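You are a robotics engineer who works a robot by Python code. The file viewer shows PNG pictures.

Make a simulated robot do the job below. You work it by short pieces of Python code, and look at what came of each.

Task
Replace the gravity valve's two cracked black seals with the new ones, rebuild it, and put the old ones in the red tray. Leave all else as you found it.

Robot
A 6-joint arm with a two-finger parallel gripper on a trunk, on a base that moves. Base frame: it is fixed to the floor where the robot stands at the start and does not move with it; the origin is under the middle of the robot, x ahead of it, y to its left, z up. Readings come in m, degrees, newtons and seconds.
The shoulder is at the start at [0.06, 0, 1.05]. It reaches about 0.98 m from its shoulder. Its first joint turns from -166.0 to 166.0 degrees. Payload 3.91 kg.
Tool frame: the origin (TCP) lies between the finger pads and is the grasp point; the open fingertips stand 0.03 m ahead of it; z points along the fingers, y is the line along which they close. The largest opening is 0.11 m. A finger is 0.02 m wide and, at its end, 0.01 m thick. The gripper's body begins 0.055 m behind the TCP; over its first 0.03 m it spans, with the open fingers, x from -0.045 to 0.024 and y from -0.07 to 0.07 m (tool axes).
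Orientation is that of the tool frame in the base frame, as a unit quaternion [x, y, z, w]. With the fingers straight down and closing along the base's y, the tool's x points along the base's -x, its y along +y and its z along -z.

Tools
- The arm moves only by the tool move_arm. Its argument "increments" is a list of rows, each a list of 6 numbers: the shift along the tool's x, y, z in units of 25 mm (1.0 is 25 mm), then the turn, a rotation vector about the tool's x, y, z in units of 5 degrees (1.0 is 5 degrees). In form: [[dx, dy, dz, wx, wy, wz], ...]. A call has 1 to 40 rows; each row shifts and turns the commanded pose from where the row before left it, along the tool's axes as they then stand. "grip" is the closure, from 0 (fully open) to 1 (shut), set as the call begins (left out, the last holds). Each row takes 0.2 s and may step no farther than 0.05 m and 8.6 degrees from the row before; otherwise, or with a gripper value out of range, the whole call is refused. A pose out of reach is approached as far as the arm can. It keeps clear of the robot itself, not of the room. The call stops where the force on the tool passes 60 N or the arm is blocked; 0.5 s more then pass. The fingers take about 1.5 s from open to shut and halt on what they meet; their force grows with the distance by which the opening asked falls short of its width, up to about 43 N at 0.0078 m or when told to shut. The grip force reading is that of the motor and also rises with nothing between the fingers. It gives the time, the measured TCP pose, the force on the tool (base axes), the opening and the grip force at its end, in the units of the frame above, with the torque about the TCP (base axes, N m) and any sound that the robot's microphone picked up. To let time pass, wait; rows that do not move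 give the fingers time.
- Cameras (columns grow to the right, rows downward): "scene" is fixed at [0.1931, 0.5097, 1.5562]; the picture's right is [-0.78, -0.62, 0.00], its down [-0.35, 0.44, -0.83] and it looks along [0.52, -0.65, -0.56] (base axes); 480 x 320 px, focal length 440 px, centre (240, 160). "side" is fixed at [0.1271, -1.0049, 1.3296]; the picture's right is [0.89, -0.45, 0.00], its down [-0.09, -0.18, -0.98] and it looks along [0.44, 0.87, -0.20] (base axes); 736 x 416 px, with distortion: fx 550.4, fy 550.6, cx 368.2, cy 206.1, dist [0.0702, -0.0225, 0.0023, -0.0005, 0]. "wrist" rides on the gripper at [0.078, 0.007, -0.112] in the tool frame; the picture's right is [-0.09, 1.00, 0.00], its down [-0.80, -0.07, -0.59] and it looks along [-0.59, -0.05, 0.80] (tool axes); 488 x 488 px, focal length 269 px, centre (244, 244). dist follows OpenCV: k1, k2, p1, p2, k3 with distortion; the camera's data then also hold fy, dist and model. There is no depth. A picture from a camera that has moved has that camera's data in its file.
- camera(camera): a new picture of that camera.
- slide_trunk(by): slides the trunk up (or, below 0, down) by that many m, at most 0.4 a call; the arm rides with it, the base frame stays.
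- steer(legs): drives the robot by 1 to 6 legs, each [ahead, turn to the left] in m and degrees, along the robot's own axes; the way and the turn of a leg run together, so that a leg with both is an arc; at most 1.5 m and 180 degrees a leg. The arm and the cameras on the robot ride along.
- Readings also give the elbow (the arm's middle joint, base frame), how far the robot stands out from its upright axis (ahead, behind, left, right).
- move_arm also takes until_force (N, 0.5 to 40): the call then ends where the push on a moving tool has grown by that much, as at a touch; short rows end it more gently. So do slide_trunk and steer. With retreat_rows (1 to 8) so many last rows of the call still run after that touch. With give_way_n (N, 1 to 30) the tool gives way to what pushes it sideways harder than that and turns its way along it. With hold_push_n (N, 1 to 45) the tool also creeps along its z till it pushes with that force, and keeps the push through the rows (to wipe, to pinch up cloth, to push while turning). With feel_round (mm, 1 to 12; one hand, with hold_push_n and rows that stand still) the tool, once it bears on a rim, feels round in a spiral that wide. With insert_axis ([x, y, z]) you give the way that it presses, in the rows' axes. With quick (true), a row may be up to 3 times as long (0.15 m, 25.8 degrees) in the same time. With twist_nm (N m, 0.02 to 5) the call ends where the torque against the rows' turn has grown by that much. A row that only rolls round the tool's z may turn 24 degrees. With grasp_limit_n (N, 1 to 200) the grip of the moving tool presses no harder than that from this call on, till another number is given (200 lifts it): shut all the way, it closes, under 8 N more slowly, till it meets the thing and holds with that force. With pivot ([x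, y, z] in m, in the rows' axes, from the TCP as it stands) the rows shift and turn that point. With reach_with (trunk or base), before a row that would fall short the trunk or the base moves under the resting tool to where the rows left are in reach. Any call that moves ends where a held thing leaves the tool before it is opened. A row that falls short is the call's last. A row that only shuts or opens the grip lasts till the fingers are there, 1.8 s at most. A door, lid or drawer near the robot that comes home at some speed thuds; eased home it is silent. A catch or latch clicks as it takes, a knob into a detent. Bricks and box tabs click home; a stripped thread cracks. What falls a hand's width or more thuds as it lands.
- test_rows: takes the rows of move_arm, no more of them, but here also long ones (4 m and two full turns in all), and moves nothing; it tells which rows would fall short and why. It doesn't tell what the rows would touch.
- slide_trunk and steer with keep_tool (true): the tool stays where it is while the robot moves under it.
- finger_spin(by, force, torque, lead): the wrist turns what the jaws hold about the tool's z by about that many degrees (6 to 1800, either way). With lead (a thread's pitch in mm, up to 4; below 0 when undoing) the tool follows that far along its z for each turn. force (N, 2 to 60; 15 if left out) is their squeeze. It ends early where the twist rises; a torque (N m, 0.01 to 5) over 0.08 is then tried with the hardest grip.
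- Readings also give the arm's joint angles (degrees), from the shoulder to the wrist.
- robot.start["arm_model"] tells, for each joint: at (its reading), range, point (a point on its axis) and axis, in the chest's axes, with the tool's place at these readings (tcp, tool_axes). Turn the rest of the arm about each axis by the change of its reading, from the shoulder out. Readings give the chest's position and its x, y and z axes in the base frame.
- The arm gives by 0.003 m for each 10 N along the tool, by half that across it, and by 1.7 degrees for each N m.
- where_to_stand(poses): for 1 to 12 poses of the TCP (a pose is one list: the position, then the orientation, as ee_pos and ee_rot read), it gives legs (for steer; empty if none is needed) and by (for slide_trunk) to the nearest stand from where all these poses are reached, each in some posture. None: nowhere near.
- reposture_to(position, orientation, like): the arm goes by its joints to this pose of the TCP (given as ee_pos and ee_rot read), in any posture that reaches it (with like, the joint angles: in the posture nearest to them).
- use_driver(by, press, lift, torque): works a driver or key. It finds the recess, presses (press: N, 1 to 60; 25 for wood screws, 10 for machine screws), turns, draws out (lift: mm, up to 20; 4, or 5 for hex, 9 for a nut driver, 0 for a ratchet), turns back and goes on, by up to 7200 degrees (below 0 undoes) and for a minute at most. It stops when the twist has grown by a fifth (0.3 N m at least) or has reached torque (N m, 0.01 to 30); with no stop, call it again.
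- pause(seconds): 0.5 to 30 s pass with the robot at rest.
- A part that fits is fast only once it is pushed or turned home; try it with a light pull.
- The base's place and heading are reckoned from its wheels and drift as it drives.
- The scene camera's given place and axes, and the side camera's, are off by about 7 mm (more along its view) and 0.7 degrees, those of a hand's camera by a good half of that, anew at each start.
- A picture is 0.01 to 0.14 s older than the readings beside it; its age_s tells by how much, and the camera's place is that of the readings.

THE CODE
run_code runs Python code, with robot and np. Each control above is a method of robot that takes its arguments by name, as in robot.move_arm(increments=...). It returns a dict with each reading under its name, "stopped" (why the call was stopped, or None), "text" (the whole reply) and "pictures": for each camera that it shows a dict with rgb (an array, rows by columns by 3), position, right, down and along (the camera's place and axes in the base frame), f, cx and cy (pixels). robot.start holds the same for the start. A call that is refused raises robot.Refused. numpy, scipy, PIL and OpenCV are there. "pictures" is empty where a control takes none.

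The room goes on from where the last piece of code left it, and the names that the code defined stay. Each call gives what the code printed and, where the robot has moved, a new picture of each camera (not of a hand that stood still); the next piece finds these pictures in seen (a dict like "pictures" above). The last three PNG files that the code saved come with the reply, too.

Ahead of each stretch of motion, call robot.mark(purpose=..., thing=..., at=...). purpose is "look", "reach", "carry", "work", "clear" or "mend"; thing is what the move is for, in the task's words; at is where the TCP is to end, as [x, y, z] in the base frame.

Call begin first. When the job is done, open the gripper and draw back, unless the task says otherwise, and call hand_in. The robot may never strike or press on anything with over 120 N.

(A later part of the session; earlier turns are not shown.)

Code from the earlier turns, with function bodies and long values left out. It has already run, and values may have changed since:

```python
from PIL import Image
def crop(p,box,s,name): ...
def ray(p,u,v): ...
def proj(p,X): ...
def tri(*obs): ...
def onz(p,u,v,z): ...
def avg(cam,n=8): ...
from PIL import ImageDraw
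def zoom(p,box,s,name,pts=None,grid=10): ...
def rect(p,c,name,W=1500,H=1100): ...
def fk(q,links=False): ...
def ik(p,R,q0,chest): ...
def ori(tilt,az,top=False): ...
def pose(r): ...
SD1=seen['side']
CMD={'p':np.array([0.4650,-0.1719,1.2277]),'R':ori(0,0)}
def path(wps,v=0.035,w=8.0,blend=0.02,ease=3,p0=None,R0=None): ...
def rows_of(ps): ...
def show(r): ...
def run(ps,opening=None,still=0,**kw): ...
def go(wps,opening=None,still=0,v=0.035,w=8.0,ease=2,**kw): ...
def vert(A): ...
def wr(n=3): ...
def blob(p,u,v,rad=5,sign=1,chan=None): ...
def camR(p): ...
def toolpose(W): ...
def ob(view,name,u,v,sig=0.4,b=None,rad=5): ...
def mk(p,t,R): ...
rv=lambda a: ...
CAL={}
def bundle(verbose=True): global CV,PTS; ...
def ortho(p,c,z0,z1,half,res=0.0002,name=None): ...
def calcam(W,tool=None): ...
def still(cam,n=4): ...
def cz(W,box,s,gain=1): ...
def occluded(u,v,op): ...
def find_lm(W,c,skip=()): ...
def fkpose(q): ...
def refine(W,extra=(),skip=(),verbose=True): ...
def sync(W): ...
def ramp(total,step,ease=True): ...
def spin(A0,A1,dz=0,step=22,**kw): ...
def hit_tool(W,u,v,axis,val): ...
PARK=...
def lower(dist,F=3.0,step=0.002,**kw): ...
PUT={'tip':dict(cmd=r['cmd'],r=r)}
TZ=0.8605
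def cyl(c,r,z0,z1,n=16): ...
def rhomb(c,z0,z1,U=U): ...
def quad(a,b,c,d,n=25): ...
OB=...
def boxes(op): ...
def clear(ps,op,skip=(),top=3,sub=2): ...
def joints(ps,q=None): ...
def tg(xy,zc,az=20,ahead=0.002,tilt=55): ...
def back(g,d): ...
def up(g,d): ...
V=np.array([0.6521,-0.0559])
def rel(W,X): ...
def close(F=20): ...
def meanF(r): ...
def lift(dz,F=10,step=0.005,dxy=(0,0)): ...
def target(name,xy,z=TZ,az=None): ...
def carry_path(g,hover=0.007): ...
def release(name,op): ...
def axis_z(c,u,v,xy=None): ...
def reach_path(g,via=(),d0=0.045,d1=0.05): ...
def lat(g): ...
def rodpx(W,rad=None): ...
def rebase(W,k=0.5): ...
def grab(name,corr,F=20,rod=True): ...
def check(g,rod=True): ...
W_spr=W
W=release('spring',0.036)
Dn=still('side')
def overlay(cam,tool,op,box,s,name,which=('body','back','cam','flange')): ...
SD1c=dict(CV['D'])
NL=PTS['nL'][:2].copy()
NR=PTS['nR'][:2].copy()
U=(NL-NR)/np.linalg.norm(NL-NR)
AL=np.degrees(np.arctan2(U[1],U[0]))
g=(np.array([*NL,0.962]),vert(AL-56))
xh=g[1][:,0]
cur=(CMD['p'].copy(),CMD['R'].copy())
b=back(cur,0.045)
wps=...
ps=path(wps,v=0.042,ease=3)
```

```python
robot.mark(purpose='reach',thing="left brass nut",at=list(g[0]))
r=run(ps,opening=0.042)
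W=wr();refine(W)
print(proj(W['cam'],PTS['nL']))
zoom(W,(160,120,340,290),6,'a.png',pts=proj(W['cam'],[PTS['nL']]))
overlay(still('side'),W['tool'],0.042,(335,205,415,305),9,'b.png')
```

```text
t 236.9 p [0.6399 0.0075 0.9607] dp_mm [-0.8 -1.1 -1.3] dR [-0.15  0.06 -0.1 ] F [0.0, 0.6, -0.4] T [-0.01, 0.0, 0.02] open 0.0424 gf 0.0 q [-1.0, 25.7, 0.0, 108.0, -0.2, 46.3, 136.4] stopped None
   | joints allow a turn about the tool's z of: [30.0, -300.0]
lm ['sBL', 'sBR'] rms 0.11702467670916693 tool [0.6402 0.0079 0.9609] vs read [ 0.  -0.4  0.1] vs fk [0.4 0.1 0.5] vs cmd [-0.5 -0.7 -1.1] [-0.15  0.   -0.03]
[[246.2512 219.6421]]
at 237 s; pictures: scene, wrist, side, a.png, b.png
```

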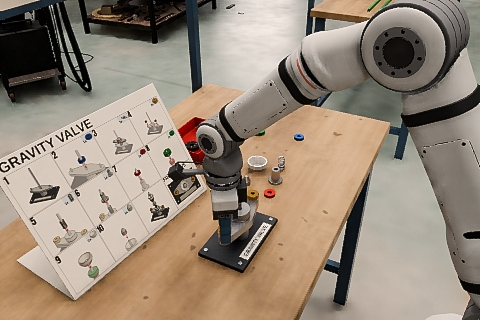

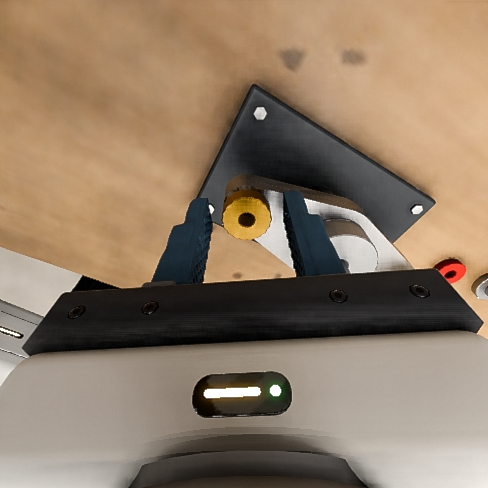

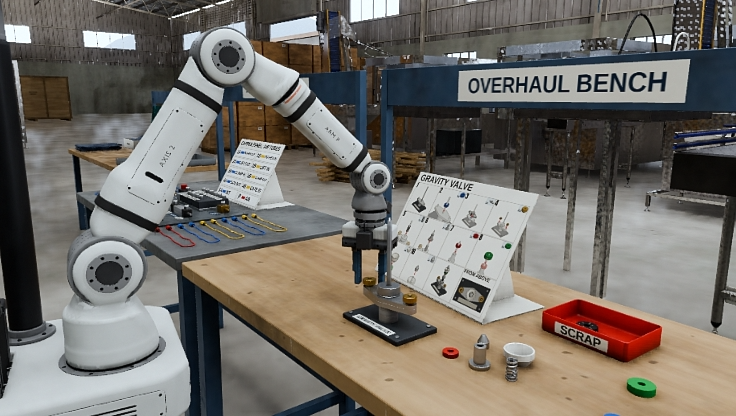

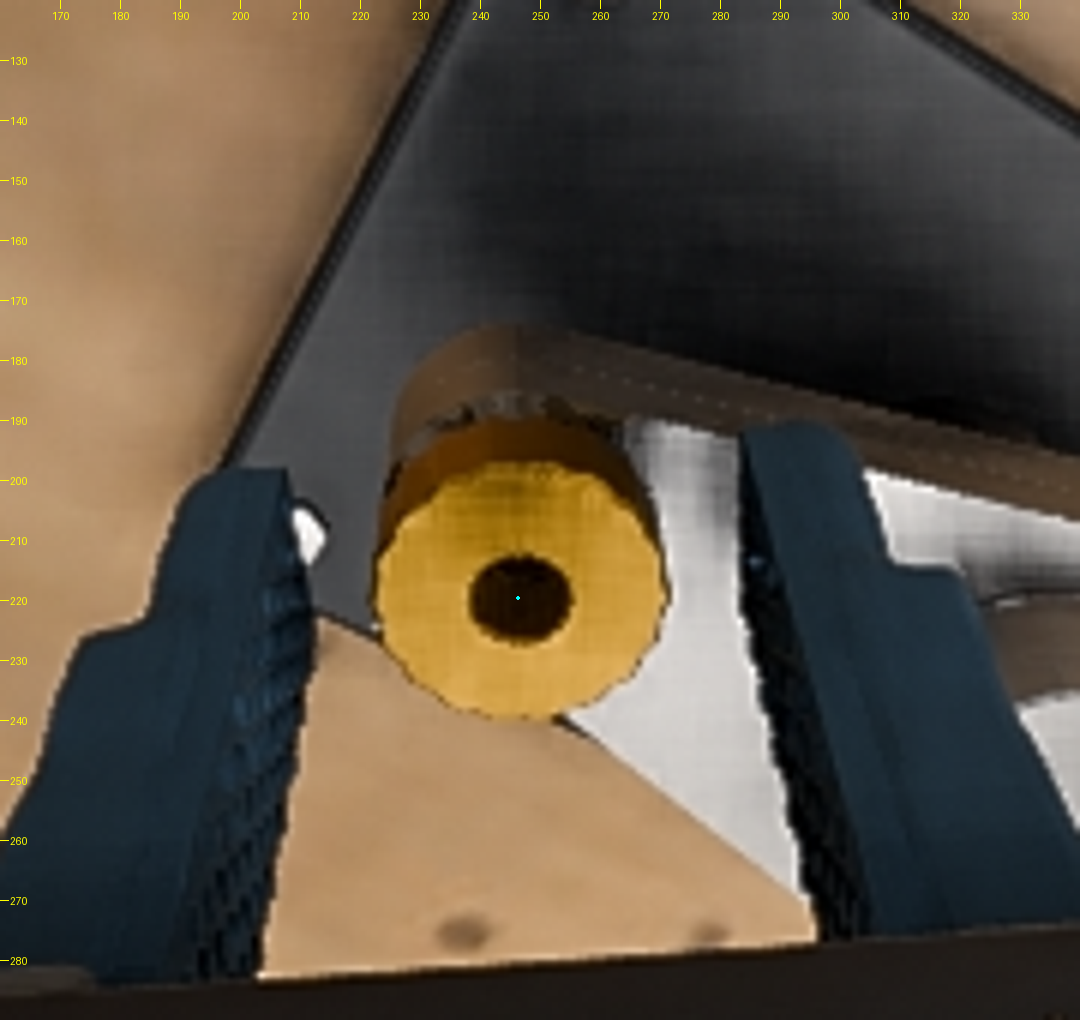

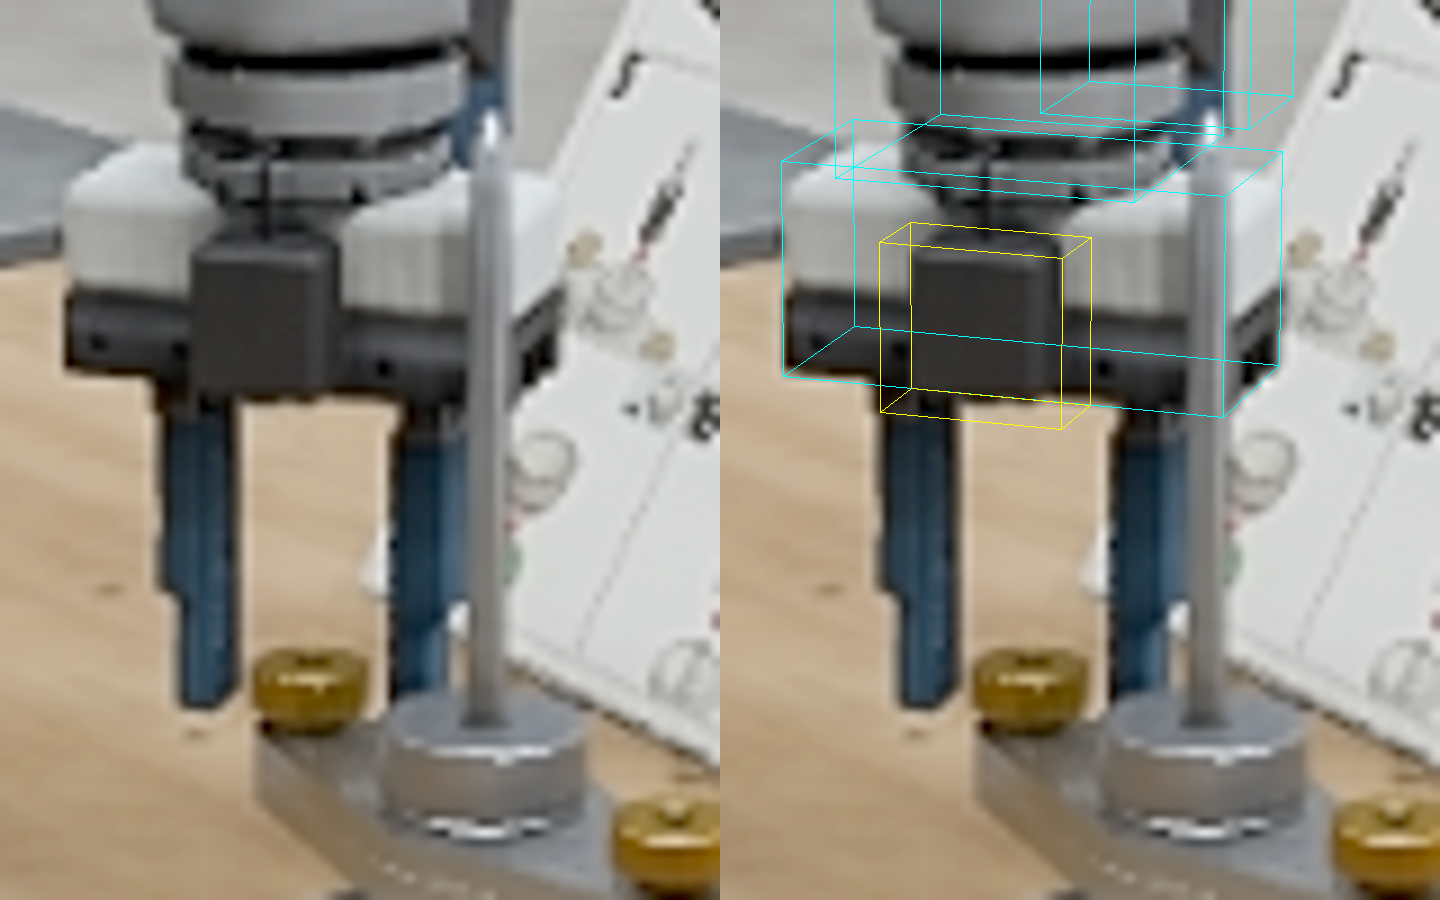

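```python
def nutpx(W,guess=(246.8,220)):
    return blob(W,*guess,rad=12,sign=-1,chan=0)
def nutz(W,xy,uv=None):
    uv=nutpx(W) if uv is None else uv
    X=axis_z(W['cam'],*uv,xy);return X,uv
print(nutz(W,NL))
sync(W);CMD['R']=vert(AL-56)
robot.mark(purpose='work',thing="left brass nut",at=[*NL,0.966])
def stroke(dA,dz,opening,first=1,still=0,step=22,**kw):
    p=CMD['p'].copy();R=CMD['R'].copy()
    ps=[(p,R)]*first+[(p+[0,0,dz*f],rv([0,0,np.radians(dA*f)])@R) for f in ramp(dA,step)]
    return run(ps,opening=opening,still=still,**kw)
r=run([],opening=0.0,still=1,grasp_limit_n=200)
r=stroke(112,0.0006,None,first=0,still=2,step=14,twist_nm=0.9)
W=wr();refine(W);print(nutz(W,NL))
zoom(W,(160,120,340,290),6,'a.png',pts=proj(W['cam'],[PTS['nL']]))
```

```text
(array([0.6402, 0.0076, 0.9437]), (np.float64(246.8340236081105), np.float64(219.70866984115955)))
t 238.1 p [0.6399 0.0076 0.9604] dp_mm [-0.3 -0.3 -0.5] dR [-0.15  0.06 -0.1 ] F [-1.9, 0.9, 0.7] T [0.04, 0.0, 0.0] open 0.0267 gf 43.3 q [-1.0, 25.7, 0.0, 107.9, -0.1, 46.4, 136.4] stopped None
   | mean force: [-0.96, 0.25, -0.13]
   | joints allow a turn about the tool's z of: [30.0, -300.0]
t 240.4 p [0.6398 0.0075 0.9608] dp_mm [-0.4 -0.4 -0.7] dR [ 0.09 -0.14  0.16] F [-1.9, 0.9, 0.0] T [0.0, -0.02, 0.04] open 0.0267 gf 43.1 q [-0.9, 25.6, 0.0, 108.1, 0.0, 46.3, 24.0] stopped None
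   | mean force: [-1.58, 0.08, -0.22]
   | joints allow a turn about the tool's z of: [140.0, -190.0]
lm ['sFL', 'sFR', 'k1', 'k2'] rms 0.11375474501307803 tool [0.6398 0.0078 0.9614] vs read [ 0.6 -0.1  0.8] vs fk [0.5 0.3 0.6] vs cmd [-0.5 -0.1 -0.2] [ 0.06 -0.11  0.17]
(array([0.64  , 0.0079, 0.9448]), (np.float64(246.876670484608), np.float64(220.280891120332)))
at 240 s; pictures: scene, wrist, side, a.png
```

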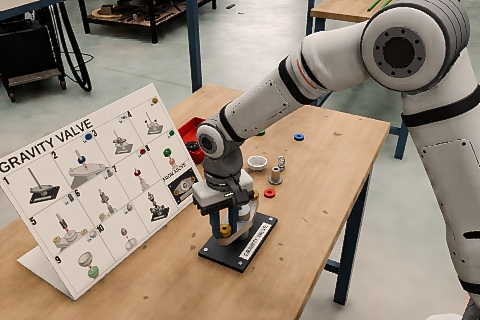

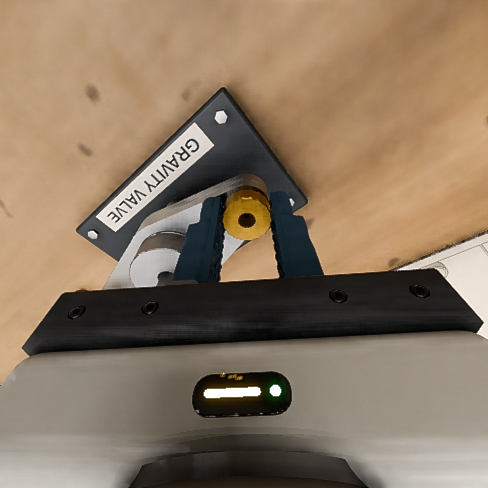

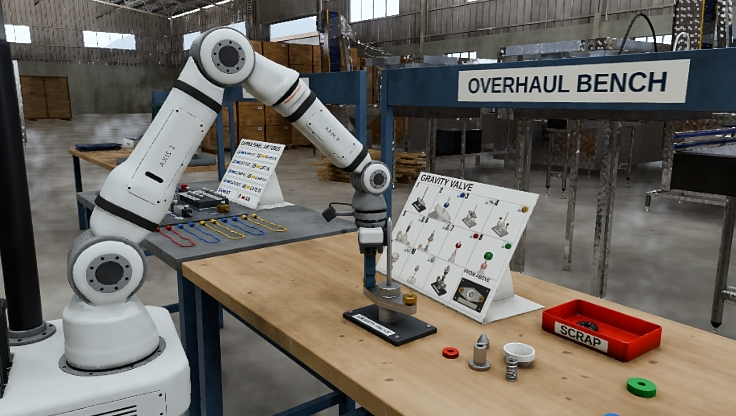

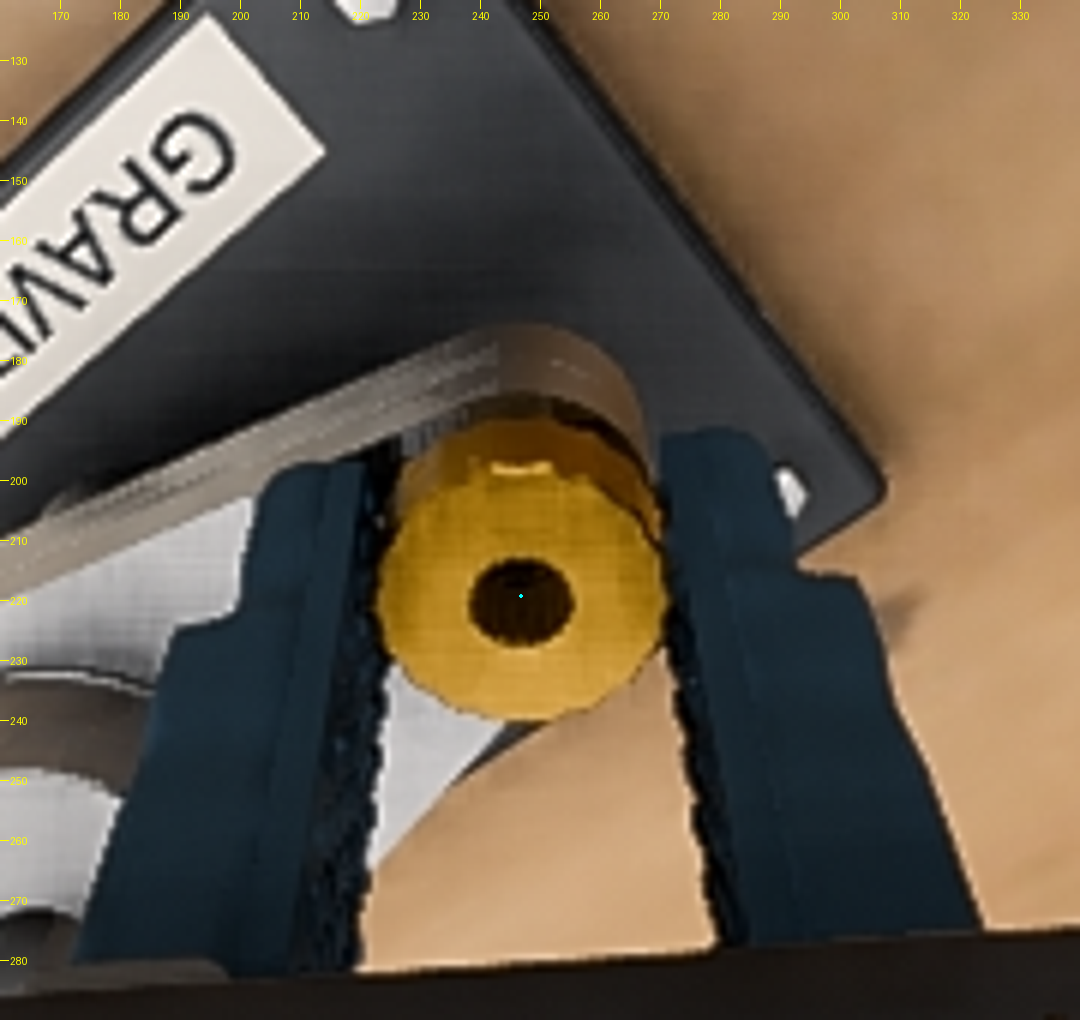

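```python
import io,contextlib
def quiet(fn,*a,**k):
    with contextlib.redirect_stdout(io.StringIO()): return fn(*a,**k)
def brief(tag,r):
    print(tag,'t',r['time_s'],'F',meanF(r),'Tz',r['torque'][2],'open',r['opening'],'gf',r['grip_force'],'j7',r['joint angles'][6],'z',r['ee_pos'][2],r['stopped'] or '',[l for l in r['text'].split('\n') if 'sound' in l.lower()])
def unscrew(xy,n,Fz,dA=112,pull=0.0015):
    for i in range(n):
        r=quiet(stroke,-dA,min(Fz,0)*0.0003,0.036);brief('back',r)
        if r['stopped']: return r
        r=quiet(stroke,dA,pull,0.0215,still=3,twist_nm=0.9);brief('turn',r);Fz=meanF(r)[2]
        W=wr(2);quiet(refine,W);X,uv=nutz(W,xy);print('    nut z',X[2].round(4),'v',round(uv[1],1),'tool',W['tool'][0])
        if r['stopped'] or Fz>-1.2: return r
    return r
r=unscrew(NL,3,-0.2)
```

```text
back t 243.0 F [-0.5  0.2  0.2] Tz 0.04 open 0.036 gf 0.0 j7 136.1 z 0.9618  []
turn t 245.8 F [-0.12 -0.31 -1.02] Tz 0.05 open 0.0266 gf 25.6 j7 24.1 z 0.9629  []
    nut z 0.945 v 218.4 tool [0.6403 0.0076 0.9627]
at 246 s; pictures: scene, wrist, side
```

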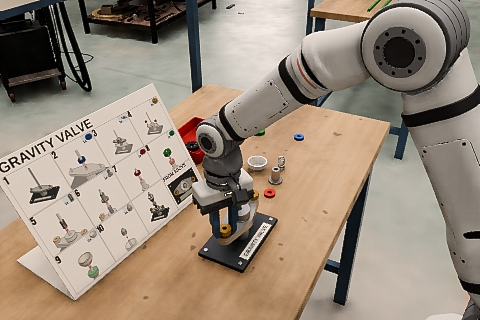

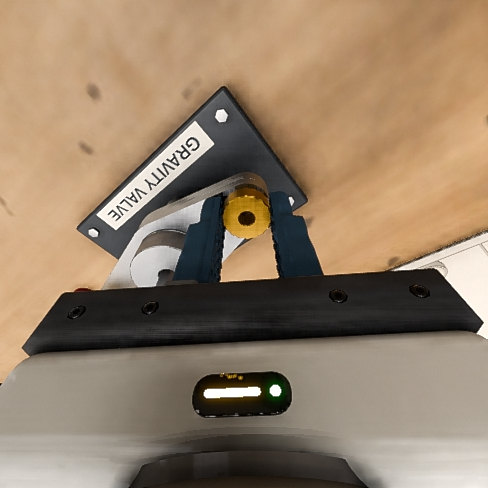

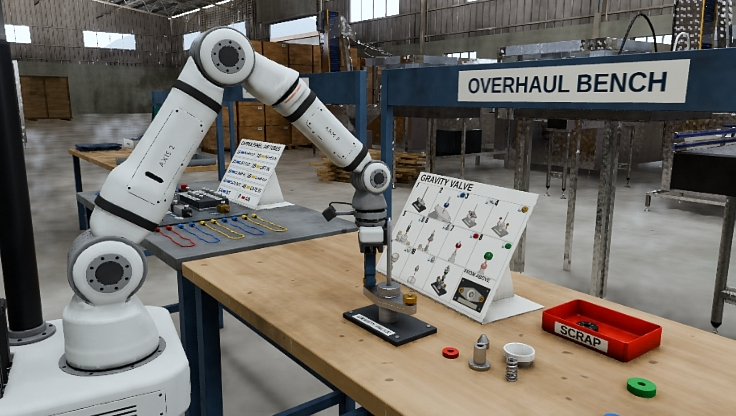

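```python
def unscrew(xy,n,Fz,dA=112,pull=0.0015,v0=220.0):
    W=wr(2);uv=nutpx(W)
    for i in range(n):
        r=quiet(run,[],opening=0.036,still=1)
        dz=min(Fz,0)*0.0003+np.clip((uv[1]-v0)*0.0009,-0.001,0.001)*0.7
        r=quiet(stroke,-dA,dz,None,first=0)
        if r['stopped']: brief('back',r);return r
        r=quiet(run,[],opening=0.0205,still=1);brief('grip',r)
        r=quiet(stroke,dA,pull,None,first=0,still=3,twist_nm=0.9);brief('turn',r);Fz=meanF(r)[2]
        W=wr(2);quiet(refine,W);X,uv=nutz(W,xy);print('    nut z',X[2].round(4),'v',round(uv[1],1),'tool',W['tool'][0])
        if r['stopped'] or Fz>-1.2: return r
    return r
r=unscrew(NL,3,-1.0)
```

```text
grip t 249.0 F [-0.27  0.21  0.32] Tz 0.01 open 0.0265 gf 34.0 j7 136.6 z 0.9623  []
turn t 251.1 F [-1.52  2.17 -1.59] Tz -0.03 open 0.0266 gf 33.5 j7 23.7 z 0.9627  []
    nut z 0.9454 v 218.2 tool [0.6403 0.0075 0.9634]
grip t 254.6 F [-0.83  0.54  0.21] Tz 0.04 open 0.027 gf 33.9 j7 136.2 z 0.9618  []
turn t 256.7 F [-0.97 -0.15 -1.31] Tz 0.01 open 0.027 gf 33.4 j7 23.9 z 0.9622  []
    nut z 0.9459 v 219.7 tool [0.64   0.0078 0.9628]
grip t 259.9 F [ 0.04 -0.2   0.52] Tz 0.03 open 0.0267 gf 33.9 j7 136.3 z 0.9634  []
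turn t 262.0 F [-2.59 -2.76 -1.79] Tz -0.04 open 0.0266 gf 33.6 j7 23.9 z 0.9643  []
    nut z 0.9462 v 219.0 tool [0.6397 0.0079 0.9645]
at 262 s; pictures: scene, wrist, side
```

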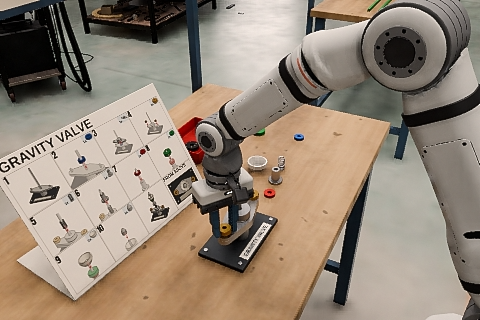

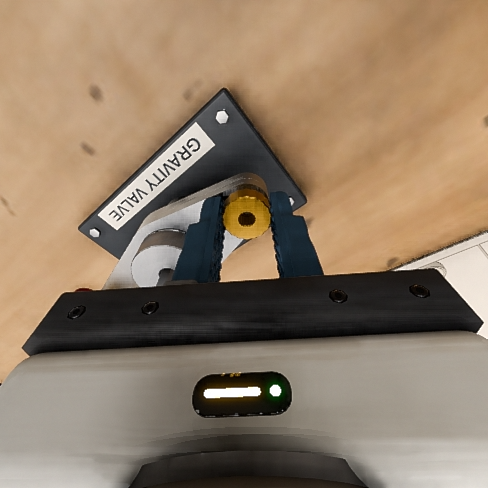

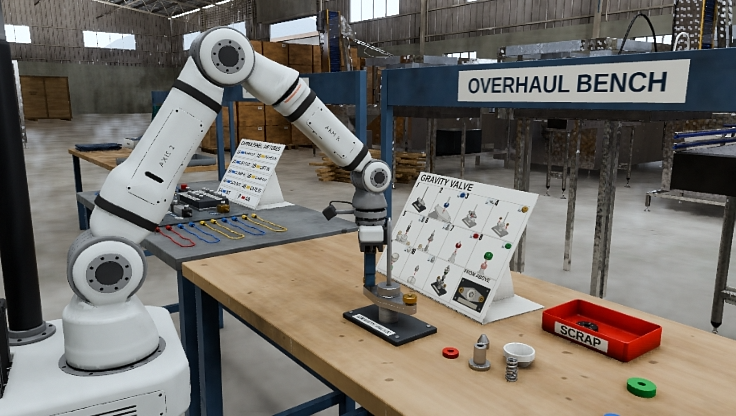

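```python
def unscrew(xy,n,Fz,dA=112,pull=0.0022,v0=219.5):
    W=wr(2);quiet(refine,W);X,uv=nutz(W,xy);z0=X[2]
    for i in range(n):
        r=quiet(run,[],opening=0.036,still=1)
        dz=-(pull-0.0004)*0.8+np.clip((uv[1]-v0)*0.0009,-0.001,0.001)*0.6
        r=quiet(stroke,-dA,dz,None,first=0)
        if r['stopped']: brief('back',r);return r
        r=quiet(run,[],opening=0.0205,still=1)
        r=quiet(stroke,dA,pull,None,first=0,still=2,twist_nm=0.9);brief('turn',r);Fz=meanF(r)[2]
        W=wr(2);quiet(refine,W);X,uv=nutz(W,xy);print('    nut z',X[2].round(4),'v',round(uv[1],1),'tool',W['tool'][0])
        if r['stopped'] or Fz>-1.5 or X[2]-z0>0.0015: return r
        z0=X[2]
    return r
r=unscrew(NL,9,-1.8)
W=wr();zoom(W,(180,150,320,270),6,'a.png')
```

```text
turn t 267.4 F [-1.36 -0.56 -5.25] Tz -0.01 open 0.0264 gf 33.8 j7 24.1 z 0.9642  []
    nut z 0.9466 v 219.5 tool [0.6397 0.0079 0.9643]
turn t 273.8 F [-1.87  0.1  -6.04] Tz 0.04 open 0.0266 gf 33.9 j7 24.1 z 0.9641  []
    nut z 0.947 v 219.6 tool [0.6399 0.0078 0.9642]
turn t 279.8 F [-1.38 -3.93 -7.14] Tz -0.01 open 0.0269 gf 34.1 j7 24.1 z 0.9641  []
    nut z 0.9471 v 219.1 tool [0.64   0.0079 0.9647]
turn t 285.8 F [ 1.46  1.89 -3.58] Tz 0.03 open 0.0268 gf 33.4 j7 24.1 z 0.967  []
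    nut z 0.9479 v 217.6 tool [0.6401 0.0076 0.9669]
turn t 291.7 F [-1.92 -2.34 -2.55] Tz 0.03 open 0.0266 gf 28.9 j7 23.9 z 0.9662  []
    nut z 0.9483 v 217.8 tool [0.6401 0.0079 0.9671]
turn t 297.6 F [ 0.32  4.07 -2.74] Tz -0.07 open 0.0268 gf 33.6 j7 24.1 z 0.9674  []
    nut z 0.9485 v 219.1 tool [0.6393 0.0081 0.9672]
turn t 303.9 F [-2.38  1.75 -2.8 ] Tz -0.01 open 0.0267 gf 34.4 j7 23.9 z 0.9688  []
    nut z 0.9492 v 217.4 tool [0.6398 0.0078 0.9689]
turn t 309.5 F [ 0.09 -0.32 -0.76] Tz 0.03 open 0.0266 gf 33.8 j7 24.4 z 0.9705  []
    nut z 0.95 v 218.9 tool [0.6384 0.0086 0.9706]
at 310 s; pictures: scene, wrist, side, a.png
```

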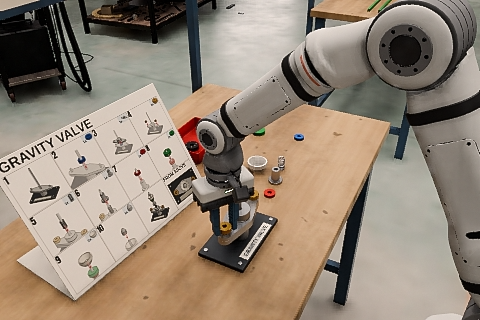

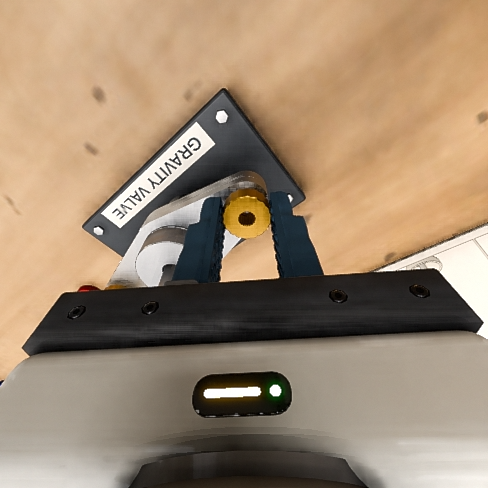

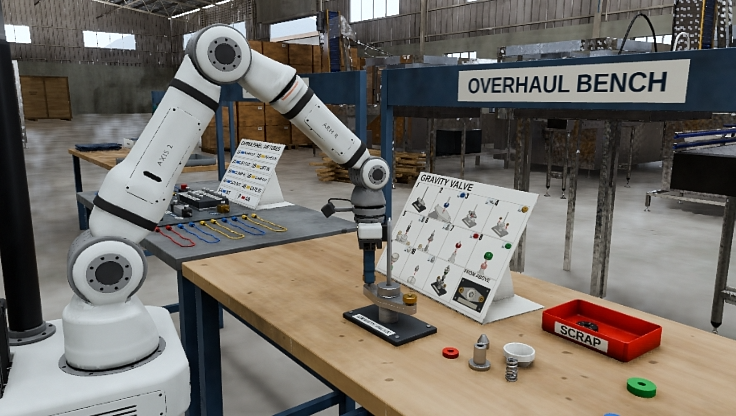

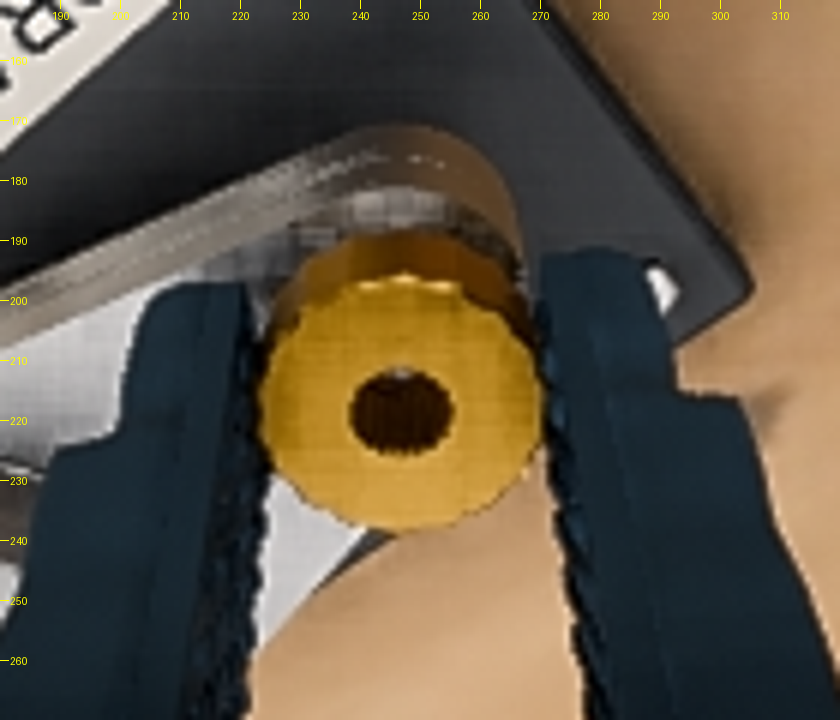

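```python
NUT={'nL':dict(free=W)};refine(W)
PARK['nL']=np.array([0.538,0.04])
robot.mark(purpose='carry',thing="left brass nut",at=[*PARK['nL'],0.897])
r=lift(0.012,F=5,step=0.004)
assert not r['stopped']
del OB['nL']
p=CMD['p'].copy();xh=CMD['R'][:,0]
ps=path([(p+xh*0.035+[0,0,0.004],None,0.025),([0.555,0.04,0.96],vert(180)),([*PARK['nL'],0.903],vert(190),0.025)],v=0.04,ease=3)
clear(ps,0.027,top=4)
r=run(ps)
r=lower(0.016);PUT['nL']=dict(cmd=r['cmd'],r=r)
r=run([],opening=0.042,still=1);W=wr();refine(W);PUT['nL']['W']=W;print(nutpx(W))
```

```text
lm ['sFL', 'sFR', 'k1', 'k2'] rms 0.13205236908579435 tool [0.6384 0.0086 0.9706] vs read [ 0.4 -0.4  0.3] vs fk [-0.5  0.2  0.1] vs cmd [-1.8  0.7  2.2] [-0.01 -0.19 -0.15]
t 310.6 p [0.6381 0.01   0.9824] dp_mm [-2.1  2.1  2. ] dR [ 0.09 -0.14  0.16] F [0.1, 0.2, 0.1] T [-0.05, -0.02, 0.0] open 0.0266 gf 33.5 q [-1.1, 23.6, 0.0, 107.3, 0.0, 49.0, 24.1] stopped None
   | joints allow a turn about the tool's z of: [140.0, -190.0]
clear [('rod', np.float64(9.2), 'body', 0), ('table_f', np.float64(12.5), 'ftip1', 9), ('bonnet', np.float64(17.7), 'ftip-1', 0), ('flange', np.float64(30.6), 'ftip1', 0), ('plate', np.float64(33.6), 'ftip-1', 8), ('table', np.float64(39.5), 'fing1', 9)] rows 10
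t 313.0 p [0.5379 0.0384 0.9052] dp_mm [-0.1 -1.6  2.2] dR [ 0.    0.   -0.13] F [0.2, 0.6, -0.4] T [0.0, 0.04, 0.0] open 0.0266 gf 33.7 q [-5.6, 21.3, 0.0, 128.1, -0.3, 30.6, -4.1] stopped None
   | joints allow a turn about the tool's z of: [170.0, -160.0]
t 314.9 p [0.5366 0.0383 0.8949] dp_mm [-1.4 -1.7  7.9] dR [ 0.    0.   -0.13] F [-0.3, -0.1, 1.1] T [0.01, 0.0, 0.03] open 0.0266 gf 33.1 q [-5.7, 22.4, 0.0, 128.5, -0.3, 29.1, -3.9] stopped stopped in row 7: the force on the tool changed by as much as was asked; the commanded pose now lies on the row's line, as far along as the tool got
   | joints allow a turn about the tool's z of: [170.0, -160.0]
   | stopped in row 7: the force on the tool changed by as much as was asked; the commanded pose now lies on the row's line, as far along as the tool got
   touch z 0.895
t 315.4 p [0.5367 0.0383 0.8947] dp_mm [-1.3 -1.7 -0.3] dR [ 0.    0.   -0.13] F [-0.2, 0.3, -0.6] T [0.01, -0.02, -0.02] open 0.0417 gf 0.1 q [-5.7, 22.5, 0.0, 128.5, -0.3, 29.1, -3.9] stopped None
   | mean force: [0.22, -0.09, 0.37]
   | joints allow a turn about the tool's z of: [170.0, -160.0]
lm ['k1', 'k2'] rms 0.1153350043084418 tool [0.5377 0.0387 0.8955] vs read [ 1.  -0.2  0.5] vs fk [ 0.8 -0.1  1.1] vs cmd [-0.3 -1.3  0.5] [-0.05  0.01 -0.15]
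(np.float64(246.80536624141257), np.float64(218.55807913605835))
at 315 s; pictures: scene, wrist, side
```

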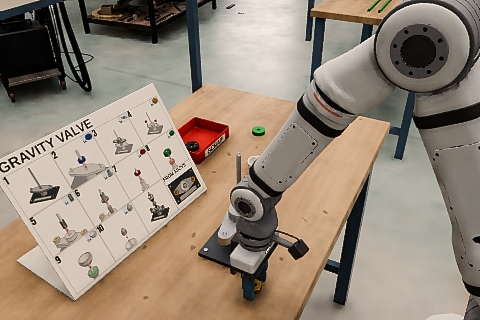

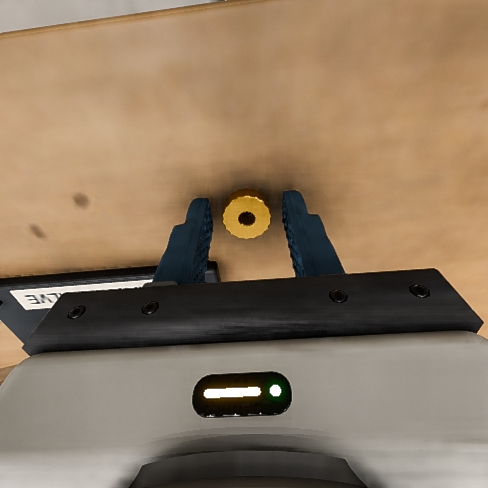

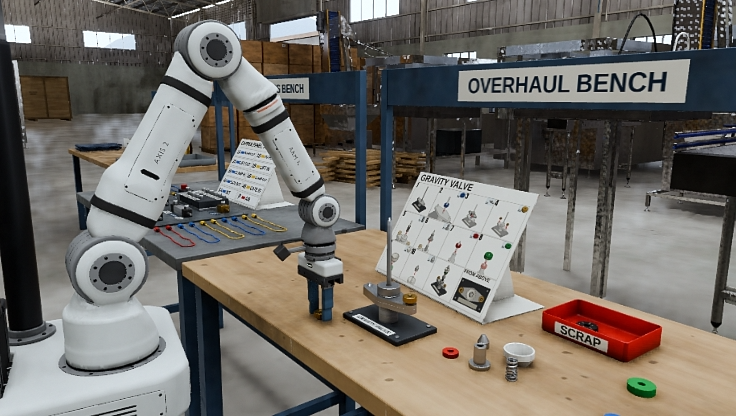

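```python
OB['nL']=cyl(PARK['nL'],0.0135,TZ,TZ+0.017);rebase(W,0.4)
g=(np.array([*NR,0.9615]),vert(224));xh=g[1][:,0];p=CMD['p'].copy()
wps=[(p+[0,0,0.04],None,0.018),([0.545,-0.06,0.99],vert(205)),([0.61,-0.15,1.01],g[1]),(g[0]+xh*0.014+[0,0,0.03],g[1],0.03),(g[0]+xh*0.001,g[1],0.014)]
ps=path(wps,v=0.042,ease=3);clear(ps,0.042,top=5);joints(ps);clear(ps[:-5],0.042,top=3)
robot.mark(purpose='reach',thing="right brass nut",at=list(g[0]))
r=run(ps,opening=0.042)
W=wr();refine(W);print(nutz(W,NR),'err',(W['tool'][0]-g[0])*1000, onz(W['cam'],*nutpx(W),0.9438))
zoom(W,(160,120,340,290),6,'a.png',pts=proj(W['cam'],[PTS['nR']]))
```

```text
clear [('bonnet', np.float64(3.5), 'ftip1', 14), ('table_f', np.float64(6.3), 'ftip1', 0), ('nR', np.float64(7.2), 'ftip1', 12), ('nL', np.float64(7.2), 'ftip1', 1), ('rod', np.float64(7.5), 'body', 14), ('flange', np.float64(11.5), 'ftip1', 14), ('table', np.float64(33.3), 'fing1', 0)] rows 15
q min [ -6.  14.   0. 101.   0.  30. -59.] max [ 16.  30.   0. 128.   0.  52.  -4.] end [ 13.  30.   0. 101.   0.  50. -57.] maxstep 11.0 err 0.0
clear [('table_f', np.float64(6.3), 'ftip1', 0), ('nL', np.float64(7.2), 'ftip1', 1), ('rod', np.float64(30.1), 'back', 9), ('nR', np.float64(31.9), 'ftip-1', 9), ('table', np.float64(33.3), 'fing1', 0)] rows 10
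t 318.8 p [ 0.6625 -0.1183  0.9613] dp_mm [-1.   2.  -0.2] dR [ 0.06  0.15 -0.06] F [0.9, -0.5, -0.1] T [0.03, 0.0, 0.01] open 0.0417 gf 0.0 q [12.8, 30.0, 0.0, 100.4, 0.0, 49.9, -56.9] stopped None
   | joints allow a turn about the tool's z of: [230.0, -110.0]
lm ['sFL', 'sFR', 'k1', 'k2', 'k6'] rms 0.2591707451565592 tool [ 0.6637 -0.1198  0.9614] vs read [ 1.  -0.5  0.1] vs fk [ 0.4 -0.3  0.2] vs cmd [ 0.2  0.5 -0.1] [0.1  0.29 0.02]
(array([ 0.6642, -0.1196,  0.9443]), (np.float64(246.25006920754868), np.float64(220.5110577961817))) err [-0.4984 -0.2155 -0.1111] [ 0.6644 -0.1194  0.9438]
at 319 s; pictures: scene, wrist, side, a.png
```

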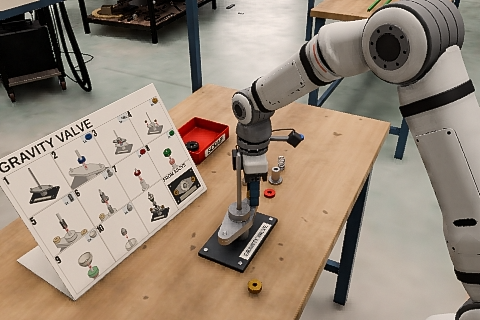

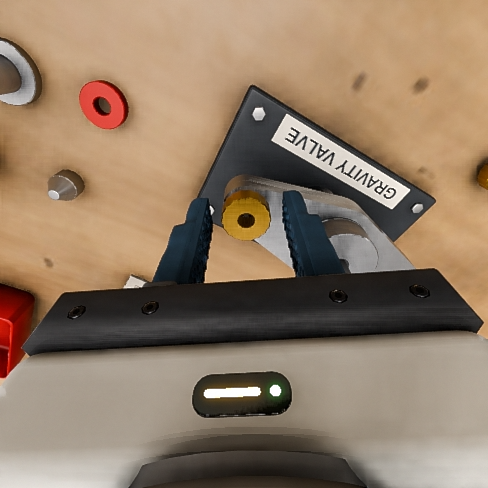

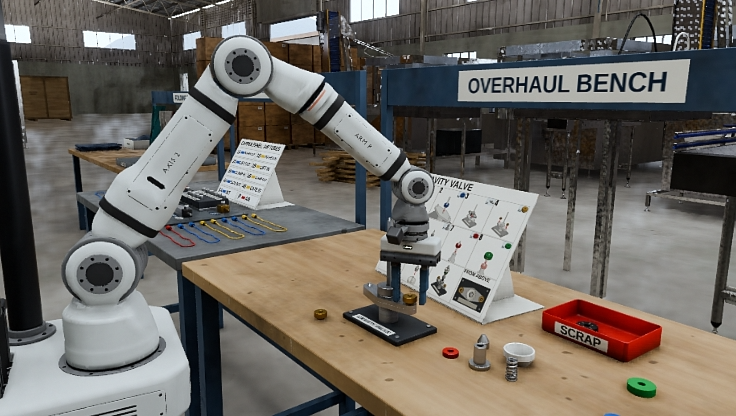

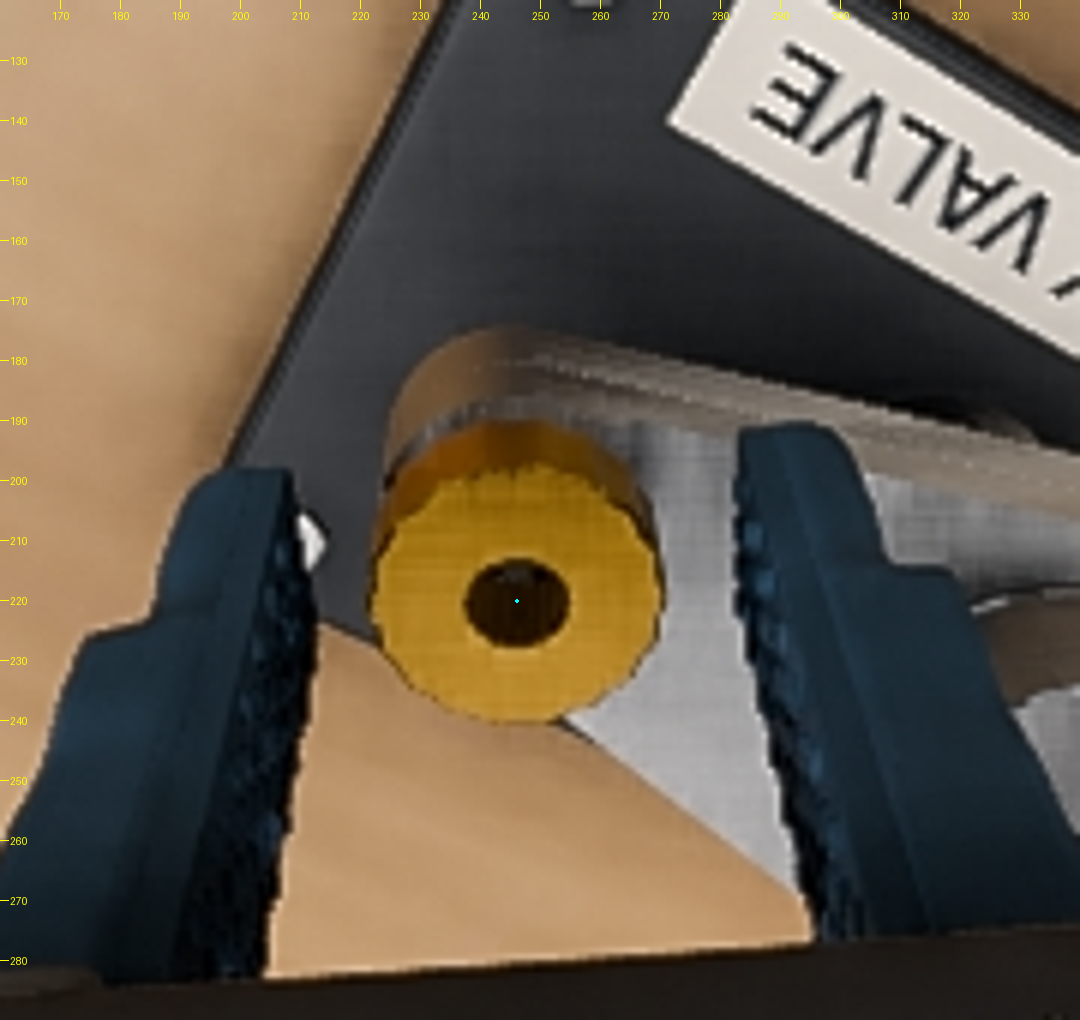

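```python
robot.mark(purpose='work',thing="right brass nut",at=[*NR,0.968])
r=quiet(run,[],opening=0.0,still=1);brief('grip',r)
r=quiet(stroke,110,0.0004,None,first=0,step=16,twist_nm=0.9);brief('turn',r)
assert not r['stopped']
def plain(xy,n,dA,lead,guard=0.9,v0=219.8):
    W=wr(2);uv=nutpx(W)
    for i in range(n):
        r=quiet(run,[],opening=0.036,still=1)
        r=quiet(stroke,-dA,np.clip((uv[1]-v0)*0.0009,-0.001,0.001)*0.4,None,first=0)
        if r['stopped']: brief('back',r);return r
        r=quiet(run,[],opening=0.0205,still=1)
        r=quiet(stroke,dA,lead,None,first=0,twist_nm=guard);brief('turn',r)
        W=wr(2);quiet(refine,W);X,uv=nutz(W,xy);print('    nut z',X[2].round(4),'v',round(uv[1],1),'tool',W['tool'][0])
        if r['stopped']: return r
    return r
r=plain(NR,9,110,0.0004)
```

```text
grip t 319.5 F [ 1.06 -0.62  0.37] Tz 0.01 open 0.0268 gf 43.0 j7 -56.9 z 0.9613  []
turn t 321.5 F [ 4.1 -0.7 -2.1] Tz -0.03 open 0.0268 gf 43.3 j7 -166.6 z 0.9612  []
turn t 326.9 F [ 3.8 -0.4 -0.7] Tz 0.01 open 0.0263 gf 29.5 j7 -166.5 z 0.9632  []
    nut z 0.945 v 219.6 tool [ 0.6649 -0.1199  0.9635]
turn t 331.8 F [ 4.5 -0.4  1.9] Tz 0.0 open 0.0269 gf 33.2 j7 -167.3 z 0.9632  []
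    nut z 0.9455 v 218.3 tool [ 0.6641 -0.1196  0.964 ]
turn t 336.5 F [1.8 1.8 1.1] Tz -0.03 open 0.027 gf 33.5 j7 -167.0 z 0.963  []
    nut z 0.9455 v 218.7 tool [ 0.6645 -0.1197  0.9641]
turn t 341.2 F [1.9 1.2 0. ] Tz 0.02 open 0.0265 gf 33.4 j7 -167.1 z 0.9624  []
    nut z 0.946 v 220.0 tool [ 0.6647 -0.1198  0.9634]
turn t 345.9 F [ 1.8 -2.   0.7] Tz -0.03 open 0.0268 gf 34.0 j7 -166.9 z 0.9639  []
    nut z 0.9465 v 220.0 tool [ 0.6649 -0.12    0.9646]
turn t 350.9 F [ 3.7 -0.1  0. ] Tz -0.02 open 0.0268 gf 33.9 j7 -167.2 z 0.9649  []
    nut z 0.9469 v 219.2 tool [ 0.6644 -0.1198  0.9651]
turn t 355.4 F [ 3.5 -1.6  0.1] Tz -0.03 open 0.0263 gf 33.6 j7 -166.6 z 0.9655  []
    nut z 0.9472 v 219.9 tool [ 0.6653 -0.12    0.9661]
turn t 360.0 F [3.4 0.6 0. ] Tz -0.02 open 0.0266 gf 33.4 j7 -166.8 z 0.964  []
    nut z 0.9476 v 219.9 tool [ 0.6644 -0.1198  0.9651]
turn t 364.8 F [-0.5 -0.8  1. ] Tz -0.02 open 0.0272 gf 34.6 j7 -166.9 z 0.9658  []
    nut z 0.9478 v 218.1 tool [ 0.6642 -0.1196  0.9666]
at 365 s; pictures: scene, wrist, side
```

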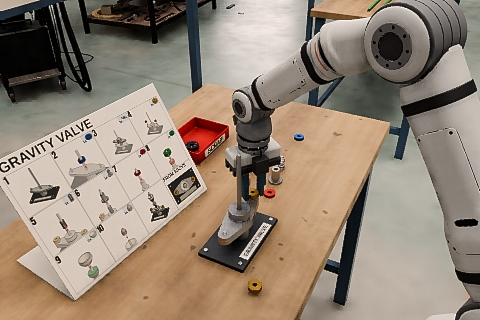

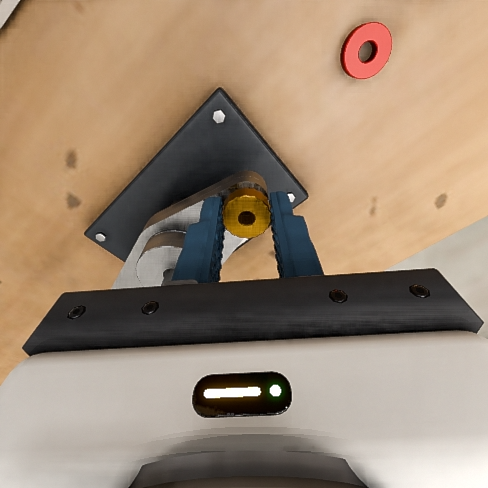

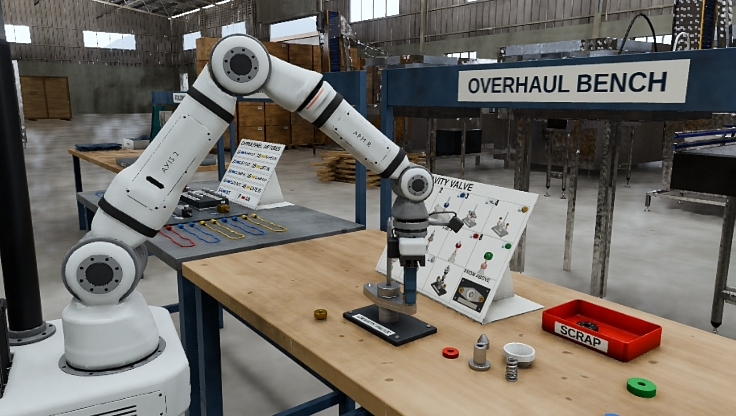

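```python
r=unscrew(NR,6,0,dA=110)
W=wr();refine(W);zoom(W,(180,150,320,270),6,'a.png')
```

```text
turn t 369.6 F [ 1.12  1.44 -2.5 ] Tz 0.0 open 0.0263 gf 33.3 j7 -167.1 z 0.9626  []
    nut z 0.9484 v 222.0 tool [ 0.6645 -0.1199  0.9636]
turn t 374.6 F [ 4.84  0.97 -3.74] Tz -0.04 open 0.0268 gf 33.4 j7 -167.3 z 0.965  []
    nut z 0.9489 v 222.0 tool [ 0.6651 -0.1201  0.9653]
turn t 380.2 F [ 4.43 -2.72 -5.11] Tz -0.04 open 0.0269 gf 34.3 j7 -167.2 z 0.9646  []
    nut z 0.9493 v 221.1 tool [ 0.6648 -0.1199  0.9659]
turn t 386.0 F [ 3.69 -0.2  -0.16] Tz 0.01 open 0.0265 gf 33.7 j7 -166.6 z 0.9681  []
    nut z 0.9509 v 219.8 tool [ 0.6644 -0.1199  0.9685]
lm ['sBL', 'sBR', 'k3'] rms 0.0938212226701622 tool [ 0.6645 -0.1199  0.9685] vs read [0.9 0.6 0.7] vs fk [ 0.1 -0.4  0.2] vs cmd [ 1.   0.4 -0.4] [-0.21 -0.22 -0.03]
at 386 s; pictures: scene, wrist, side, a.png
```

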